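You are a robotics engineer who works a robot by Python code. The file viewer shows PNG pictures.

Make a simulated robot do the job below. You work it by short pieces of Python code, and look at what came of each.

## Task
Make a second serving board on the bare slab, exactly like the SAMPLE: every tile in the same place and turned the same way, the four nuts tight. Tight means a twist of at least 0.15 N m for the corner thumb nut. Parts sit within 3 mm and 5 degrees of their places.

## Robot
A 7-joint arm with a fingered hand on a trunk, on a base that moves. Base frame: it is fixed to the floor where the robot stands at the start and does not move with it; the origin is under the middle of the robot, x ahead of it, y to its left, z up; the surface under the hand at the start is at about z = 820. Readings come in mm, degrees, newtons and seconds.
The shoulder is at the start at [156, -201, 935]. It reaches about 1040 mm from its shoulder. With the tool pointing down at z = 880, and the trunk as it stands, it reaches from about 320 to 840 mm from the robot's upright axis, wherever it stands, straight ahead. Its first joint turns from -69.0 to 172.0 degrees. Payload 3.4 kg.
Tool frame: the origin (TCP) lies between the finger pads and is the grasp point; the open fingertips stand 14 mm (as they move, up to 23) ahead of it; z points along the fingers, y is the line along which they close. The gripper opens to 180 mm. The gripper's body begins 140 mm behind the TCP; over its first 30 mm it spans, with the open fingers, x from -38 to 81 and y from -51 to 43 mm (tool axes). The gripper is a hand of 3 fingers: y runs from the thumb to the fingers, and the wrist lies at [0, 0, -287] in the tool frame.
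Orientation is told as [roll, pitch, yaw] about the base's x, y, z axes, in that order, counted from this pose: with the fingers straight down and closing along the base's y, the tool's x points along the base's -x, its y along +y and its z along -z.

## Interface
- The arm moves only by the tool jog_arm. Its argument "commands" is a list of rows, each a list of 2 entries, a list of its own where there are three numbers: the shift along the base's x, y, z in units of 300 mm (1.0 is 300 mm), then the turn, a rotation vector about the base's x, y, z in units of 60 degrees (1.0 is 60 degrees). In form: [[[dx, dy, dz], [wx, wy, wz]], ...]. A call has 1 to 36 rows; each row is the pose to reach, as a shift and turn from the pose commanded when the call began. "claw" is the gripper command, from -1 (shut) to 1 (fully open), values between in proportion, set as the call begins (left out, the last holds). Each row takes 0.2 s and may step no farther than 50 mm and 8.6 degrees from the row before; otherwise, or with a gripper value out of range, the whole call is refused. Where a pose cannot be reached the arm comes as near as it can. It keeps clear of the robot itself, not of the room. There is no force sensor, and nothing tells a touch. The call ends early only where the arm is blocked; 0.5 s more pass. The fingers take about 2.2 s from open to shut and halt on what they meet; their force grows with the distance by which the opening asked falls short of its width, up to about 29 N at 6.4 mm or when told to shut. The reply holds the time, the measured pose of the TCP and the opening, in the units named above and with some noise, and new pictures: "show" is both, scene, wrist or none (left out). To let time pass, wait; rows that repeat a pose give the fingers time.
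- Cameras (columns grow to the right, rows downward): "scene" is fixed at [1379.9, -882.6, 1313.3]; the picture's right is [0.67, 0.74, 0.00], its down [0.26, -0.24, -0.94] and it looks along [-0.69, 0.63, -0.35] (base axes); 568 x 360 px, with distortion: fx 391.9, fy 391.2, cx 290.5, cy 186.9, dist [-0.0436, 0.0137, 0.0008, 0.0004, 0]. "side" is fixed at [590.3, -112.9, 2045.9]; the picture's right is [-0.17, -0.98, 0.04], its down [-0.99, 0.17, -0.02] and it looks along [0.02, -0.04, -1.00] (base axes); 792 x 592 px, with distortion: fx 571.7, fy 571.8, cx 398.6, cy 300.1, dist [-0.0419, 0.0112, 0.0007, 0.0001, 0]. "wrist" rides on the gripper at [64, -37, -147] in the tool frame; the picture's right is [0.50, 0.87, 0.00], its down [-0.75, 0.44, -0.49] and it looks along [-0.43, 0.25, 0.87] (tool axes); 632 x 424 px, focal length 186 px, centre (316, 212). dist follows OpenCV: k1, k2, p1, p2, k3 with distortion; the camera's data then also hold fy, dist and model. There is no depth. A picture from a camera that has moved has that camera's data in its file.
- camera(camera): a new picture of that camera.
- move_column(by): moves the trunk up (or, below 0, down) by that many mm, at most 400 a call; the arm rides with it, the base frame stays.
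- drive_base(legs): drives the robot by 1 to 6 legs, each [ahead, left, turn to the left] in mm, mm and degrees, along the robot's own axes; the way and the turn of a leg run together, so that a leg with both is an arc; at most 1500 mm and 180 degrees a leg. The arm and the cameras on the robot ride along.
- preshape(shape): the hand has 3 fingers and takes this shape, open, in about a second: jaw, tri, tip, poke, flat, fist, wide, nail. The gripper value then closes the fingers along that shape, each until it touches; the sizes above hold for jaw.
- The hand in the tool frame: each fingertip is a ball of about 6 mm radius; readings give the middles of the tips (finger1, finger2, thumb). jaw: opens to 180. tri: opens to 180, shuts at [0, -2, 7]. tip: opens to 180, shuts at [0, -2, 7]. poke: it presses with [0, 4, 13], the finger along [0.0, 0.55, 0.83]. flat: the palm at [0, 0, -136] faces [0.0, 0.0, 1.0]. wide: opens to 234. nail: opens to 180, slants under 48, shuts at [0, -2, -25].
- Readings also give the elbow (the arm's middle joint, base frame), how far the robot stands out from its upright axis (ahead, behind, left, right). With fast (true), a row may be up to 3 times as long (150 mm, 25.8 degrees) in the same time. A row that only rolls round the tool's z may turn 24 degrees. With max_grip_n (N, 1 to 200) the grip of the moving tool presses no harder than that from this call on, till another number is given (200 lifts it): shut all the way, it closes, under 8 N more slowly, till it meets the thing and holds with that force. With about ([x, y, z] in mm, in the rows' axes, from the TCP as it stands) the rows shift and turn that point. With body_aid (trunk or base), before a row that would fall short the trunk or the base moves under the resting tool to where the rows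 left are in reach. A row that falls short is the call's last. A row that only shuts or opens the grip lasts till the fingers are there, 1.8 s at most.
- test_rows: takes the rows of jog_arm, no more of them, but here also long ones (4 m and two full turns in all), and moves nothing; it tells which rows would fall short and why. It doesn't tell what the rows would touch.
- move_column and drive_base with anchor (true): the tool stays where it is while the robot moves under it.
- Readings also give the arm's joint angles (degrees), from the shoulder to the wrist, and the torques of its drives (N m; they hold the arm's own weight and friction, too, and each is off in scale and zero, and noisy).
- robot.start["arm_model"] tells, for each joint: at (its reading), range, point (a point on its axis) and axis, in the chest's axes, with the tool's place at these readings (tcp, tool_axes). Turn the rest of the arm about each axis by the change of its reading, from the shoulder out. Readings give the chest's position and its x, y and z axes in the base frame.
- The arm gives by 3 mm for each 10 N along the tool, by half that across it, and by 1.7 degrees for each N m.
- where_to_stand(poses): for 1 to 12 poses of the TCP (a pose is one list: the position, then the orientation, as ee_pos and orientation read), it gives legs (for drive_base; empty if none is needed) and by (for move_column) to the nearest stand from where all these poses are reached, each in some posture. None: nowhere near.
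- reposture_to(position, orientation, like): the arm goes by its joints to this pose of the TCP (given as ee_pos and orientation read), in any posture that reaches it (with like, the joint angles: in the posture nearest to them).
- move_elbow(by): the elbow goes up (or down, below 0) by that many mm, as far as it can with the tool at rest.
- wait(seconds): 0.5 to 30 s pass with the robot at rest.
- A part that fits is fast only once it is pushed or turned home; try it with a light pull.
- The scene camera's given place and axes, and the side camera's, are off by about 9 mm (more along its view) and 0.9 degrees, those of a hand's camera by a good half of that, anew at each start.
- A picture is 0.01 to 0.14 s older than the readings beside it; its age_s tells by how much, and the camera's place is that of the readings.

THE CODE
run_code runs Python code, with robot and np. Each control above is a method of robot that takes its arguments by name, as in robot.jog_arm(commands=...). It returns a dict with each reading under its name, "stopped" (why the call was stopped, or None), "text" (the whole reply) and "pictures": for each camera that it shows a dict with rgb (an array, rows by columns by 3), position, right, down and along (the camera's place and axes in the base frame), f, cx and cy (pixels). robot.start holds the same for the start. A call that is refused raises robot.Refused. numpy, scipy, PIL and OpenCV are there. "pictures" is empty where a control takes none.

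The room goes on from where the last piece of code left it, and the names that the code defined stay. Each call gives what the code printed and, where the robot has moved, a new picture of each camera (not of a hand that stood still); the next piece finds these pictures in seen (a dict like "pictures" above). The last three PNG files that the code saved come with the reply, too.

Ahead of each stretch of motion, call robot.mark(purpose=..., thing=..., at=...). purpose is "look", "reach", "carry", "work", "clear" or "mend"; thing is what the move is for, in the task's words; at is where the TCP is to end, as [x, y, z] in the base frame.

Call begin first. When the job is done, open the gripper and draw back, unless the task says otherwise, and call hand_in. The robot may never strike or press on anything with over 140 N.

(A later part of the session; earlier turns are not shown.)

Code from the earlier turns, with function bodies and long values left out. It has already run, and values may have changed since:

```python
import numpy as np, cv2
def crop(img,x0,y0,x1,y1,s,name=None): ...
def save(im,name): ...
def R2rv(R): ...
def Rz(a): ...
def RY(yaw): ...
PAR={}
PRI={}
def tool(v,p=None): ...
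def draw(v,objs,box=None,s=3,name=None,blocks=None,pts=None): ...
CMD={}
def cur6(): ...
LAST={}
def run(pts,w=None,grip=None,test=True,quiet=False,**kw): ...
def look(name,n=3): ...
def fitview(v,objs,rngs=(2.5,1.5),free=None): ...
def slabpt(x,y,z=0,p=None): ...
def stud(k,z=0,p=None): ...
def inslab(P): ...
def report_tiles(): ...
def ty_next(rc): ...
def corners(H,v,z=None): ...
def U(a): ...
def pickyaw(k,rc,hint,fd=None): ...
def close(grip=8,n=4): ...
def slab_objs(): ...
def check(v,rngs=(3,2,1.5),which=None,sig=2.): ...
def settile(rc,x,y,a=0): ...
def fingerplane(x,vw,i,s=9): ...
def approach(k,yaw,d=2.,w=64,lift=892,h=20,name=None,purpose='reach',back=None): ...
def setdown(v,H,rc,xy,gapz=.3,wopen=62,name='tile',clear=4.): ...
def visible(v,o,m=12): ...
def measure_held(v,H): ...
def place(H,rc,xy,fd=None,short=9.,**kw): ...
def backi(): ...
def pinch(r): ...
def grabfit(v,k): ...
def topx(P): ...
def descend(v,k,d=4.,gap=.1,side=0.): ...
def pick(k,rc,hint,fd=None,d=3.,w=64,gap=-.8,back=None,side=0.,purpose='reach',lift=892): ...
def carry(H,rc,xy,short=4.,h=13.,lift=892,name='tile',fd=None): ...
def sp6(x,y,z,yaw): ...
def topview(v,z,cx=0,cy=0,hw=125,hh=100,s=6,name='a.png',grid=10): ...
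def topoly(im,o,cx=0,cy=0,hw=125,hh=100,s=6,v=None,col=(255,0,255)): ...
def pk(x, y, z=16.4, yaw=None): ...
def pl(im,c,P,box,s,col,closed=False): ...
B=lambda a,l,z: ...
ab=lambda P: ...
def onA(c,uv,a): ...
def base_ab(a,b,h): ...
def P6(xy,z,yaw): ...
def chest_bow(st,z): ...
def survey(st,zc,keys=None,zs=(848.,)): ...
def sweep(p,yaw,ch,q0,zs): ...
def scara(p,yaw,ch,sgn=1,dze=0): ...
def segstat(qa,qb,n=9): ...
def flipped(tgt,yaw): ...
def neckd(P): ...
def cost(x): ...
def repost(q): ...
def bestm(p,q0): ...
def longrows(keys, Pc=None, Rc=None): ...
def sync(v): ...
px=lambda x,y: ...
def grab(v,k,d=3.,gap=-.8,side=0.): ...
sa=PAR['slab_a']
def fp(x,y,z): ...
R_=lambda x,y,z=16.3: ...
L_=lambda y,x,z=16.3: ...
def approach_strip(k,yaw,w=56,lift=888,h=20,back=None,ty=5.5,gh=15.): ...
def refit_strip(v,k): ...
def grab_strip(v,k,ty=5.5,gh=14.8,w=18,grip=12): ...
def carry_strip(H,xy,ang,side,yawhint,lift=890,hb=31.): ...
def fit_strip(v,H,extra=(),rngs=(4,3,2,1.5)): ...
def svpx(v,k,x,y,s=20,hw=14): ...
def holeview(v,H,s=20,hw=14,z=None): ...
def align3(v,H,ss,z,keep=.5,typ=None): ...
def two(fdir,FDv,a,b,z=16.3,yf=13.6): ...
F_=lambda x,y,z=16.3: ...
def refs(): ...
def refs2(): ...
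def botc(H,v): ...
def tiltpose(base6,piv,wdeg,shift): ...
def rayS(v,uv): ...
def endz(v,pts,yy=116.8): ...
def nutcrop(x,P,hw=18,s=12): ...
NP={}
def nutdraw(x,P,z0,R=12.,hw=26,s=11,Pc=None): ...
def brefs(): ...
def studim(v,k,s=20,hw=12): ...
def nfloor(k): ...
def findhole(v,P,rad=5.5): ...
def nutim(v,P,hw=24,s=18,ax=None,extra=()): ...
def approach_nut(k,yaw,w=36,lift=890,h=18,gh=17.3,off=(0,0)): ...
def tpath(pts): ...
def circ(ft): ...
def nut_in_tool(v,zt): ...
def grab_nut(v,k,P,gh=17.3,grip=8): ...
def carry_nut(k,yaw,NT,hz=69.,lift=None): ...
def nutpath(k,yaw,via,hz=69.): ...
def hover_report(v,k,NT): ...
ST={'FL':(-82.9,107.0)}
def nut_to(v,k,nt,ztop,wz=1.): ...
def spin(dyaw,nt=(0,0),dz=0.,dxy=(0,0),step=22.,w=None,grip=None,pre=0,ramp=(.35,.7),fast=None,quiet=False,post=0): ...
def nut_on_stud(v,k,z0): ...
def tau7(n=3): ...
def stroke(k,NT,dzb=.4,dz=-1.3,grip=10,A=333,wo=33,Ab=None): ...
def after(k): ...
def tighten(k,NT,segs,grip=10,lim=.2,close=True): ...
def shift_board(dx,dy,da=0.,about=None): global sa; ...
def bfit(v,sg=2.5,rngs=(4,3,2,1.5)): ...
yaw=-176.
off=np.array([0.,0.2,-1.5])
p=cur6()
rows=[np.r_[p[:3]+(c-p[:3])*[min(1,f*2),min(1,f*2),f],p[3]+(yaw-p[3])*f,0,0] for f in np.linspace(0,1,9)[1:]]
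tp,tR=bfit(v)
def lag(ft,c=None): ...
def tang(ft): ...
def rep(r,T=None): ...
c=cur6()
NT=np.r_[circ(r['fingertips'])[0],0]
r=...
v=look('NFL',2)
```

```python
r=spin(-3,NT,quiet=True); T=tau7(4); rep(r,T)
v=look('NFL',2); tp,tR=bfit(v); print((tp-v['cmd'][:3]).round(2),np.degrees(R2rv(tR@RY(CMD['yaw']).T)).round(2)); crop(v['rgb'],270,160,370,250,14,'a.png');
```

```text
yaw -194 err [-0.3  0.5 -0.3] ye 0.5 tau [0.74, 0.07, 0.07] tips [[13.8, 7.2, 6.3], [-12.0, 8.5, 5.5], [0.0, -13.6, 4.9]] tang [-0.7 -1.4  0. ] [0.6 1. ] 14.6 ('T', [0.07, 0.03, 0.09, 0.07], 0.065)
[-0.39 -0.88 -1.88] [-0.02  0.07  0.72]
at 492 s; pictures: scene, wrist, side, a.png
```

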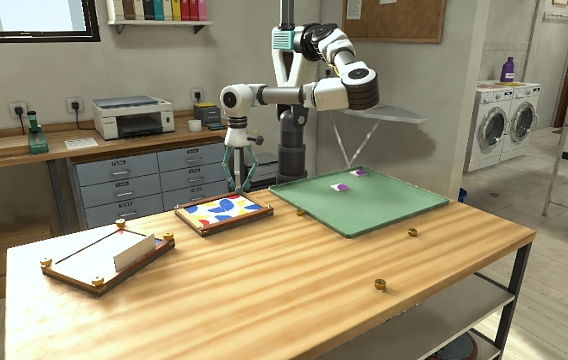

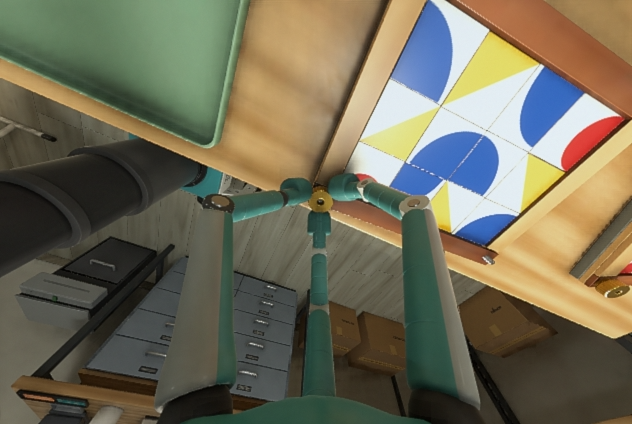

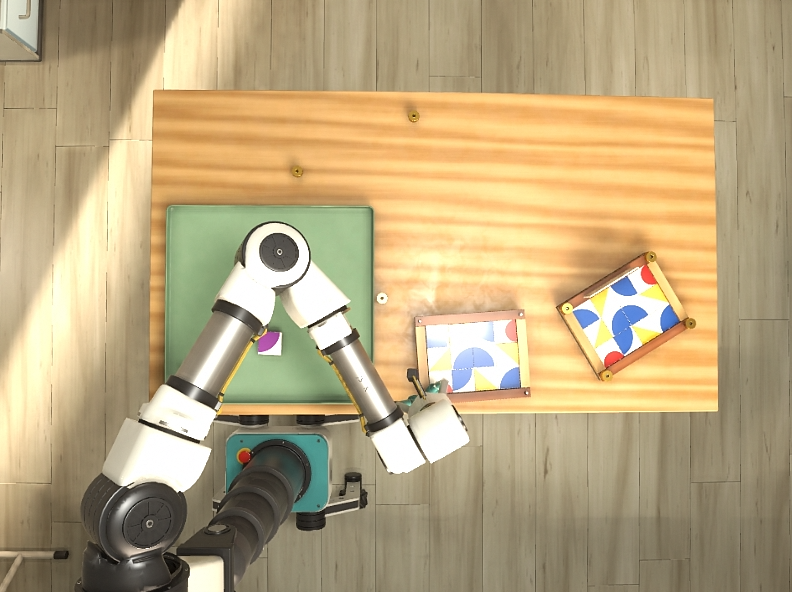

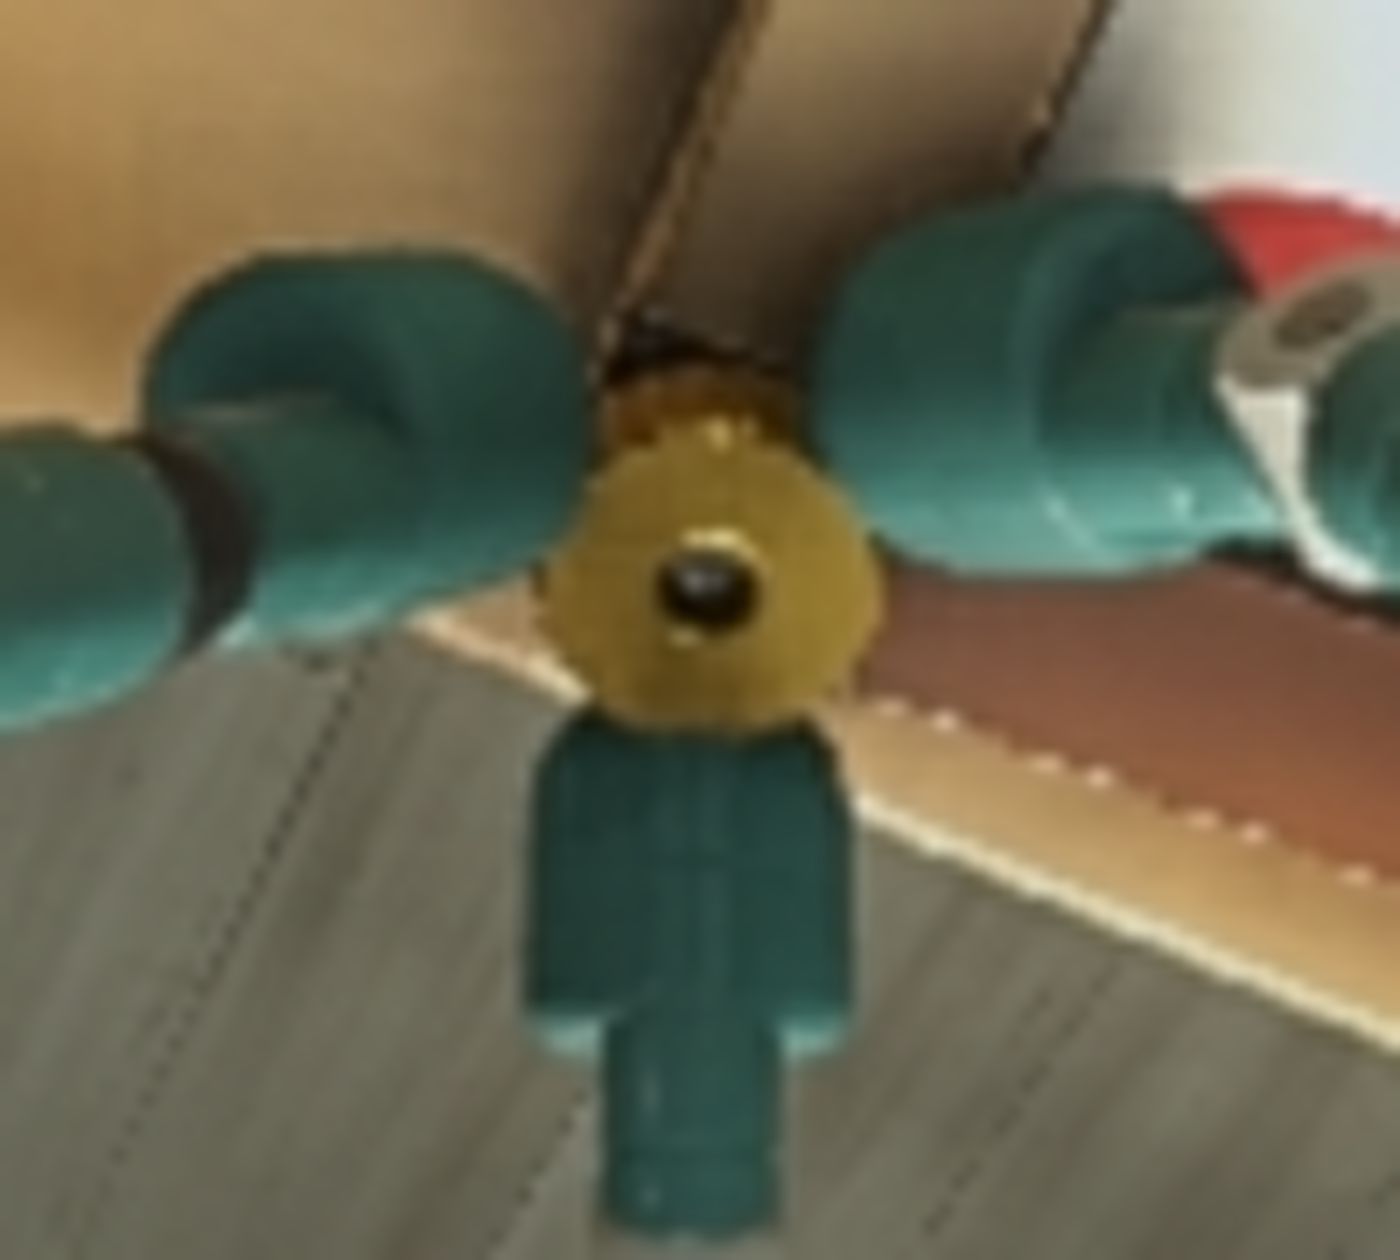

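```python
def release(up=(0,0,3,10)):
    c=cur6(); robot.mark(purpose='clear',thing='nut',at=[float(c[0]),float(c[1]),float(c[2]+up[-1])])
    r=run([c+[0,0,z,0,0,0] for z in up],w=38,test=False,quiet=True); print(r['fingertips'],r['joint torques'][6]); return r
release()
v=look('NFLrel',2); tp,tR=bfit(v); Q,q,rr=nut_on_stud(v,'FL',26.); print('nut top',q.round(2),(tp-v['cmd'][:3]).round(2))
v=approach_nut('n2',-45.)
P,rr=findhole(v,NP['n2']); print(P,rr); save(nutim(v,P),'a.png')
```

```text
[[22.1, 13.8, 6.8], [-21.2, 11.8, 7.6], [-0.6, -25.7, 7.7]] -0.2
nut top [-82.82 106.38  24.65] [ 0.2  -0.54 -1.62]
23 rows
yaw -45 err [0.8 0.4 1.4] ye -0.1 tau [0.58, 0.11, -0.17] tips [[21.0, 12.0, 7.6], [-21.2, 12.0, 7.4], [-0.4, -25.6, 8.0]] tang [-0.1  0.2 -0.4] [-0.1 -0.9] 24.7 
[916.88703    14.3242471 835.08     ] 2.9518946311278897
at 500 s; pictures: scene, wrist, side, a.png
```

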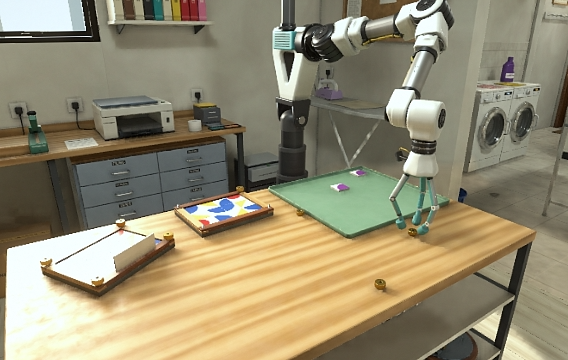

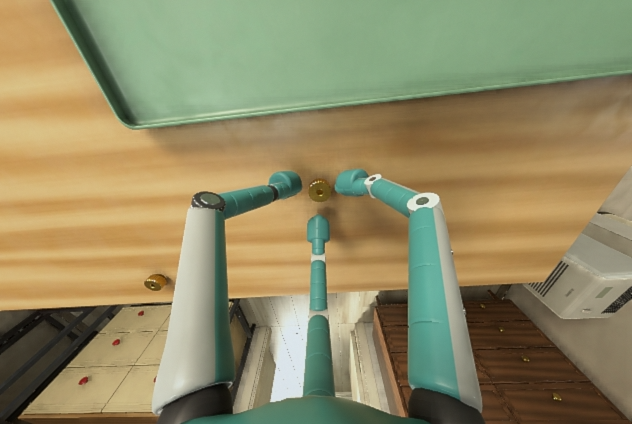

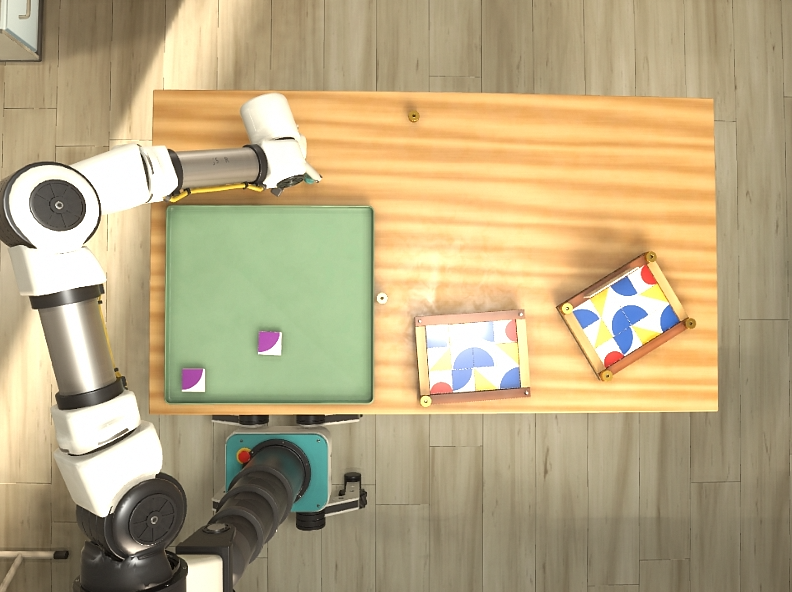

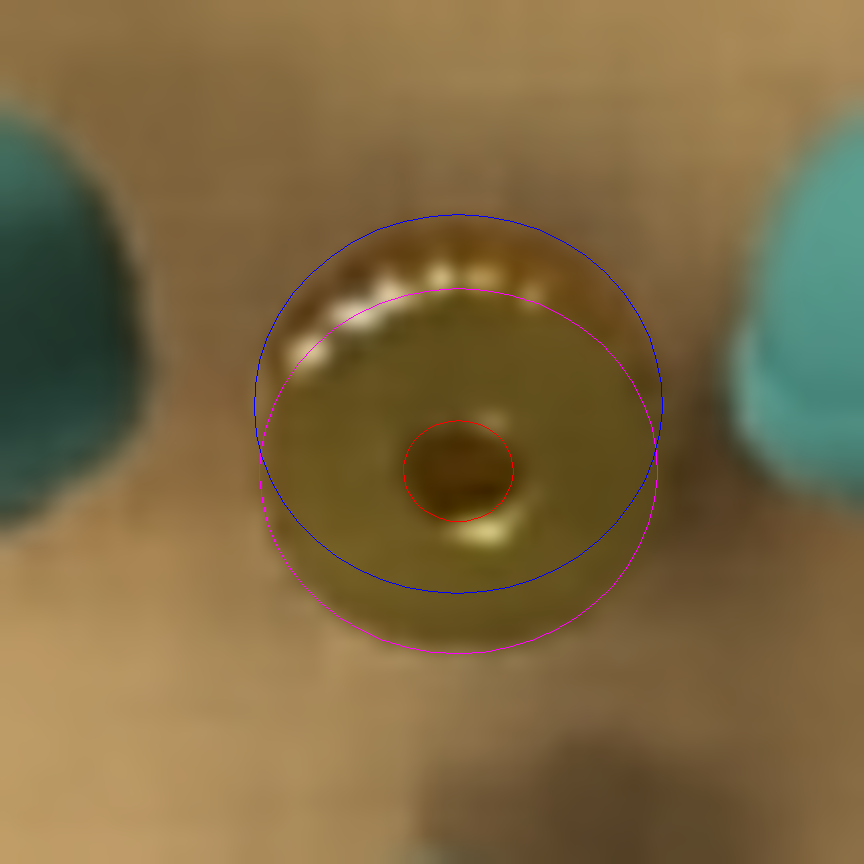

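```python
def pick_nut(v,k,P,gh=17.0):
    tp,tR=tool(v); off=.5*(tp-CMD['p']); off[2]=np.clip(off[2],-.8,.5)
    c=np.r_[P[:2],nfloor(k)+gh]-off-RY(CMD['yaw'])@[.3,.7,0]; z0=CMD['p'][2]; dz=z0-c[2]; yw=CMD['yaw']
    run([np.r_[c[0],c[1],z0-dz*f,yw,0,0] for f in (.15,.45,.72,.9,1)])
    v1=look(k+'dn',2); P1,rr=findhole(v1,P); tp,tR=tool(v1); print('before closing: nut in tool',((P1-tp)@tR).round(2))
    r=run([cur6()]*5,w=0,grip=8,test=False)
    v=look(k+'gr',3); P2,rr=findhole(v,P1); tp,tR=tool(v); nt=(P2-tp)@tR; print('nut in tool',nt.round(2),P2.round(2),rr)
    save(np.hstack([nutim(v1,P1),nutim(v,P2)]),'a.png'); return v,nt
v,nt=pick_nut(v,'n2',P)
```

```text
yaw -45 err [0.8 1.2 0.8] ye -0.1 tau [0.64, -0.06, -0.28] tips [[21.0, 12.0, 7.6], [-21.2, 12.0, 7.4], [-0.4, -25.6, 8.0]] tang [-0.1  0.2 -0.4] [-0.1 -0.9] 24.7 
before closing: nut in tool [0.61 0.17 2.23]
yaw -45 err [1.  1.4 0.7] ye -0.1 tau [0.56, 0.01, -0.25] tips [[14.3, 8.4, 8.3], [-14.8, 8.0, 7.6], [-0.5, -13.6, 7.2]] tang [ 0.1  0.5 -0.5] [-0.2  2.2] 15.8 
nut in tool [-0.79  1.61  2.16] [918.93  14.96 835.08] 2.876864786511877
at 503 s; pictures: scene, wrist, side, a.png
```

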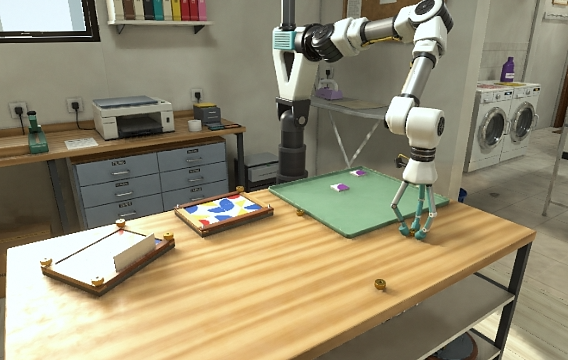

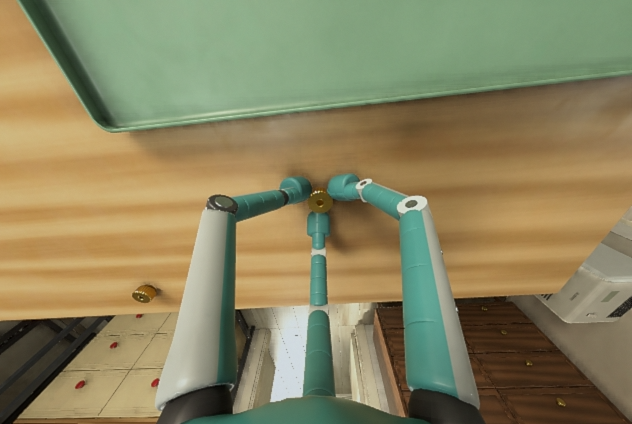

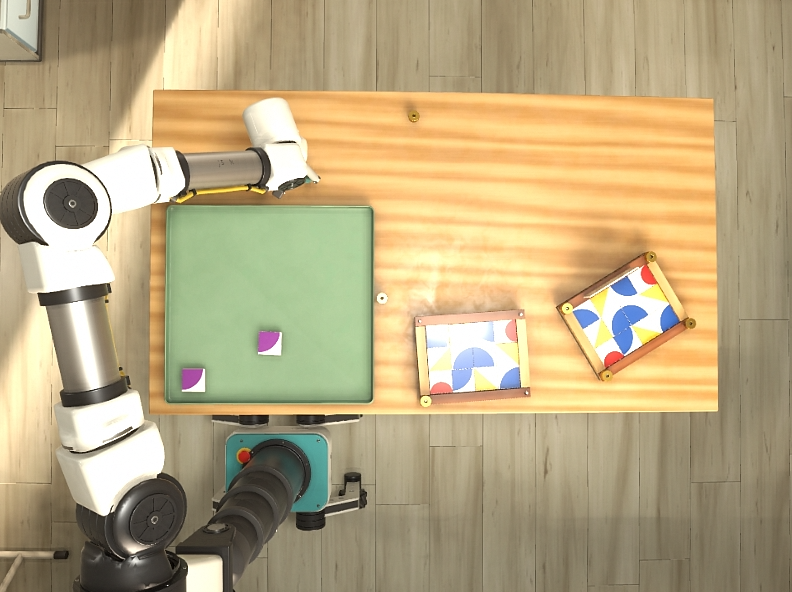

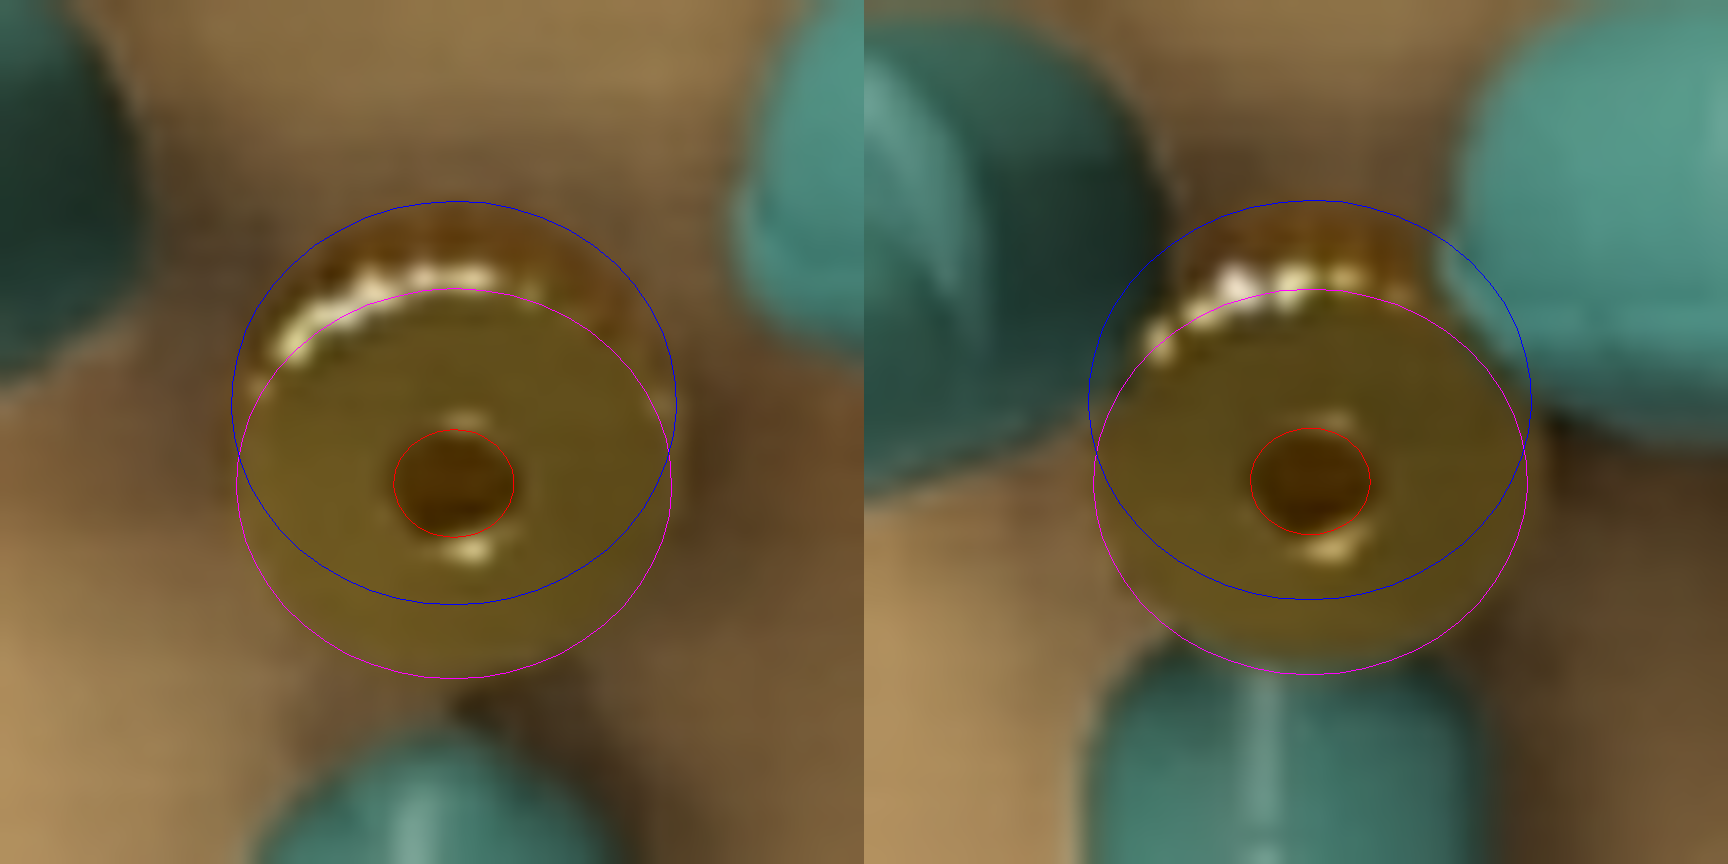

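```python
def hover_report(v,k,NT):
    tp,tR=bfit(v); print('tool-cmd',(tp-v['cmd'][:3]).round(2),'tilt',np.degrees(R2rv(tR@RY(CMD['yaw']).T)).round(2),'tool in slab',inslab(tp).round(2),'q7',v['r']['joint angles'][6])
    P,nt,rr=nut_in_tool(v,NT[2]); print('nut in tool',nt.round(2),'in slab',inslab(P).round(2),'r %.2f'%rr); return P,nt
def carry_nut(k,yaw,NT,via=(),hz=72.):
    t=stud(k,hz); robot.mark(purpose='carry',thing='nut',at=[float(t[0]),float(t[1]),float(stud(k,32)[2])])
    p=CMD['p'].copy(); s=cur6()[3:]
    r=run([np.r_[p+[0,0,dz],s] for dz in (2,7,15)],test=False,quiet=True); print('after lift',r['fingertips'],circ(r['fingertips'])); assert circ(r['fingertips'])[1]>14
    run(nutpath(k,yaw,list(via),hz)); return look('N'+k,4)
NT=np.array([-.5,1.8,2.2]); OFFS=np.array([0.1,0.,-1.5])
print(LAST['r']['joint angles'])
v=carry_nut('RL',108.,NT); P,nt=hover_report(v,'RL',NT)
draw(v,brefs(),box=[230,0,600,330],s=5,name='b.png')
save(np.hstack([nutim(v,P,20,22),studim(v,'RL',44,10)[0]]),'a.png')
```

```text
[-40.6, 109.1, -91.3, 94.9, 75.2, 44.2, 55.5]
after lift [[14.3, 8.4, 8.3], [-14.8, 8.0, 7.6], [-0.5, -13.6, 7.2]] (array([-0.16689475,  2.15409283]), np.float64(15.757614032442097))
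yaw 108 err [-0.8  0.1 -0.5] ye -0.2 tau [0.77, -0.03, -0.26] tips [[14.3, 8.4, 8.3], [-15.0, 9.2, 7.4], [-0.5, -13.6, 7.2]] tang [ 0.1 -0.5 -0.5] [-0.5  2.4] 16.0 
tool-cmd [-1.82 -0.61 -1.88] tilt [-0.   -0.27  0.06] tool in slab [ 82.66 106.31  71.62] q7 -156.2
nut in tool [-0.39  2.32  2.19] in slab [ 80.39 105.74  69.42] r 3.05
at 510 s; pictures: scene, wrist, side, b.png, a.png
```

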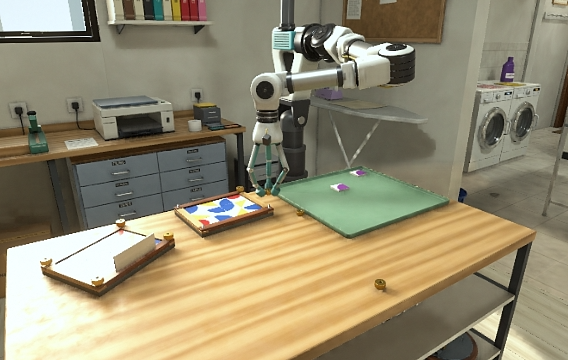

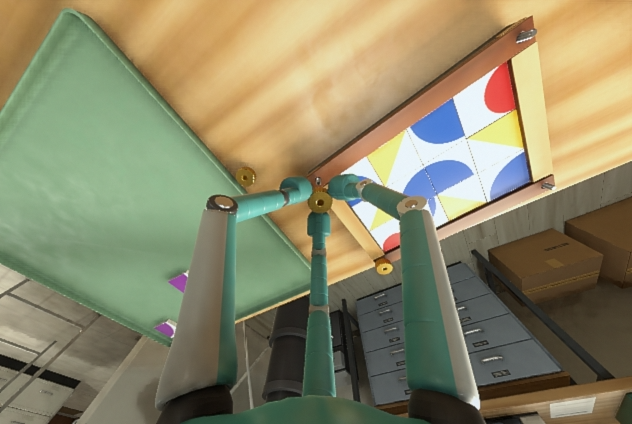

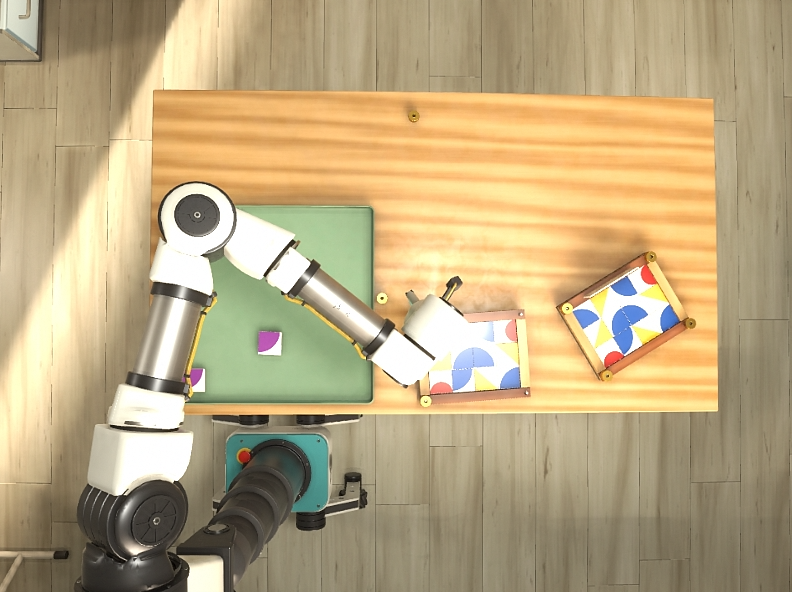

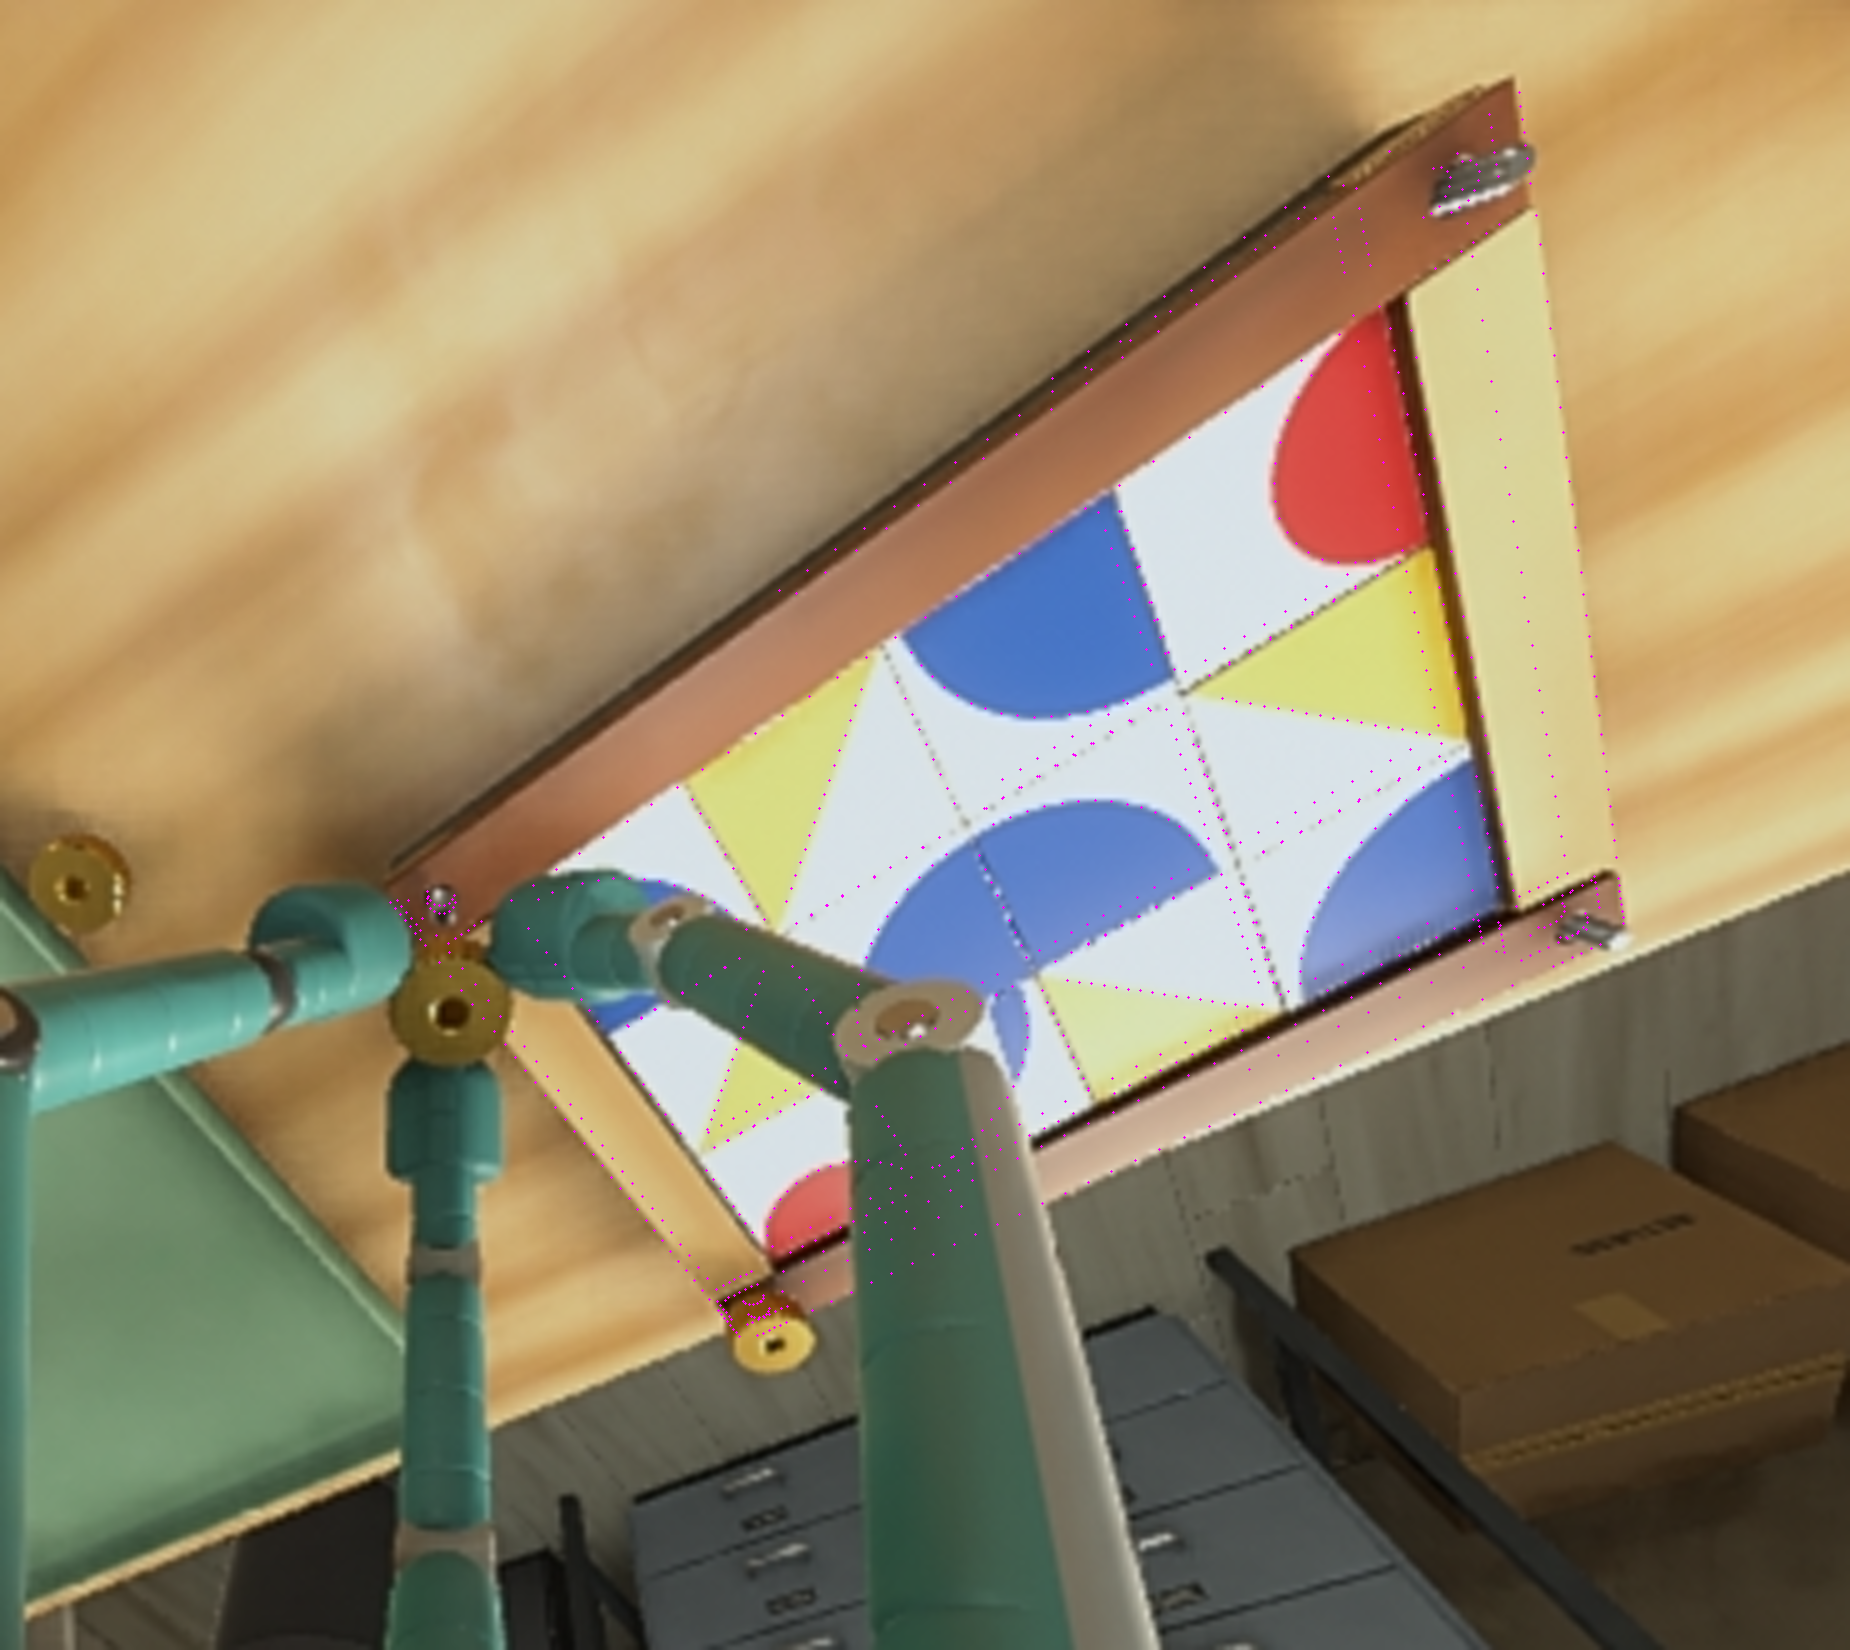

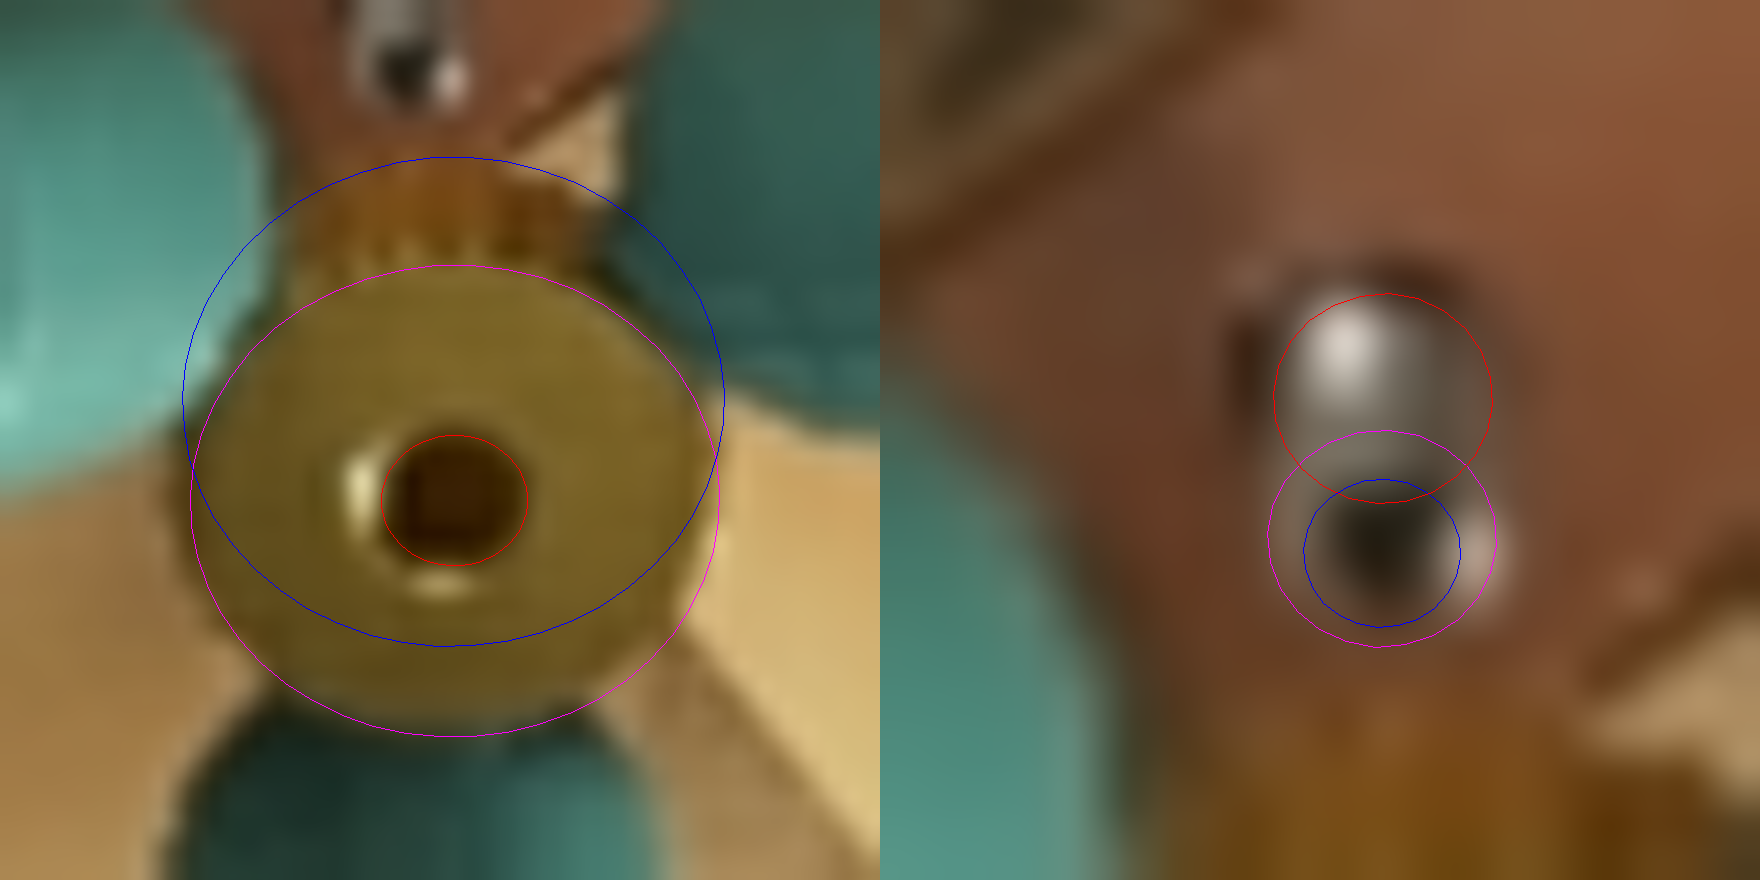

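```python
ST['RL']=(82.85,106.7); NT=np.array([-.3,2.15,2.2])
def lower_to(v,k,NT,ztop,dyaw=0.,fs=(.12,.35,.6,.82,.95,1),gain=1.):
    tp,tR=tool(v); P=tp+tR@NT; d=slabpt(*ST[k],ztop)-P; d[:2]*=gain; print('shift',(d@Rz(sa)).round(2))
    p=CMD['p'].copy(); y0=CMD['yaw']; o=RY(y0)@np.r_[NT[:2],0]; rows=[]
    for f in fs:
        a=dyaw*f; rows.append(np.r_[p+d*[min(1,2.5*f),min(1,2.5*f),f]+o-Rz(a)@o,y0+a,0,0])
    run(rows,test=False); v=look('N'+k,4); P,nt=hover_report(v,k,NT); return v,P,nt
v,P,nt=lower_to(v,'RL',NT,40.6,dyaw=9)
save(nutim(v,P,24,22),'a.png')
```

```text
shift [  2.27   0.98 -28.81]
yaw 117 err [-1.   2.1  1.4] ye -0.4 tau [0.94, -0.03, -0.24] tips [[14.3, 8.4, 8.3], [-15.0, 9.2, 7.4], [-0.5, -13.6, 7.2]] tang [ 0.1 -0.5 -0.5] [-0.5  2.4] 16.0 
tool-cmd [-1.29  0.42  0.17] tilt [ 0.36 -0.   -0.24] tool in slab [ 85.24 108.68  44.86] q7 -164.4
nut in tool [-0.47  2.31  2.2 ] in slab [ 83.04 107.85  42.66] r 3.05
at 512 s; pictures: scene, wrist, side, a.png
```

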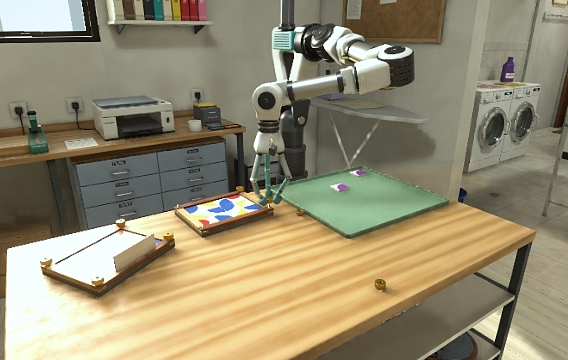

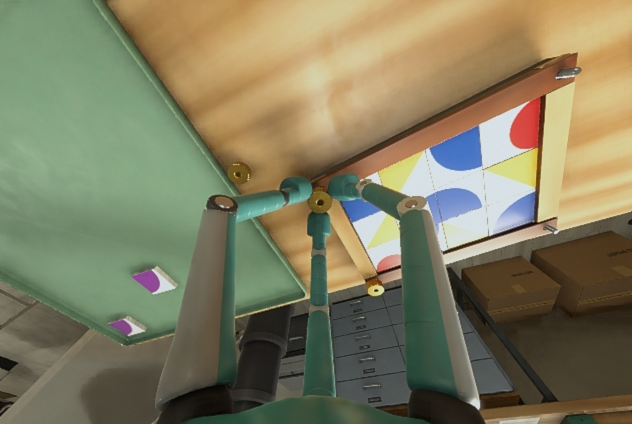

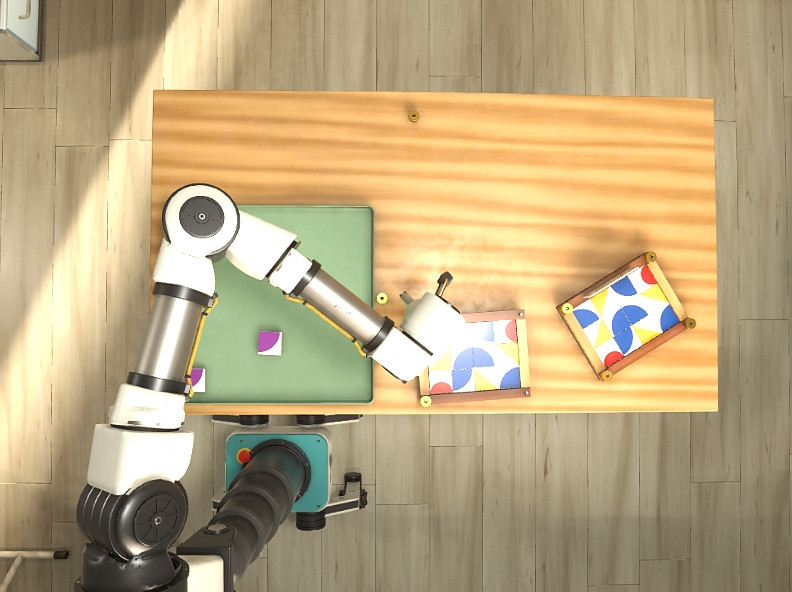

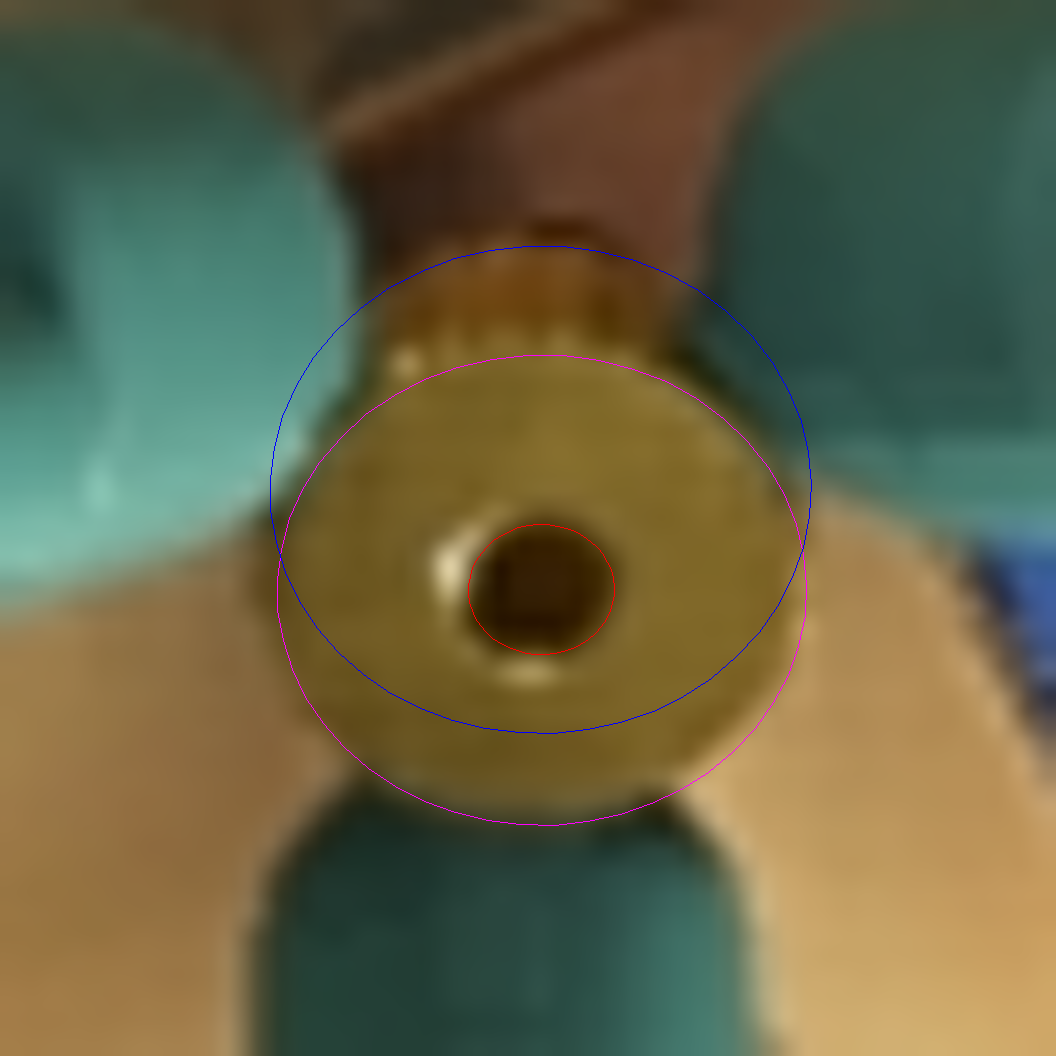

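```python
robot.mark(purpose='work',thing='nut',at=[float(x) for x in stud('RL',28.5)])
v,P,nt=lower_to(v,'RL',NT,34.4,dyaw=-12,fs=(.17,.36,.55,.72,.88,1),gain=.85)
save(nutim(v,P,24,22),'a.png')
```

```text
shift [-0.35 -0.93 -8.26]
yaw 105 err [-0.7  0.7  0.2] ye -0.1 tau [0.81, 0.28, -0.17] tips [[14.3, 8.4, 8.3], [-15.0, 9.2, 7.4], [-0.5, -13.6, 7.2]] tang [ 0.1 -0.5 -0.5] [-0.5  2.4] 16.0 
tool-cmd [-1.14  0.1  -0.85] tilt [0.38 0.02 0.14] tool in slab [ 85.22 107.01  35.59] q7 -152.5
nut in tool [-0.48  2.38  2.2 ] in slab [ 82.82 106.64  33.39] r 3.02
at 513 s; pictures: scene, wrist, side, a.png
```

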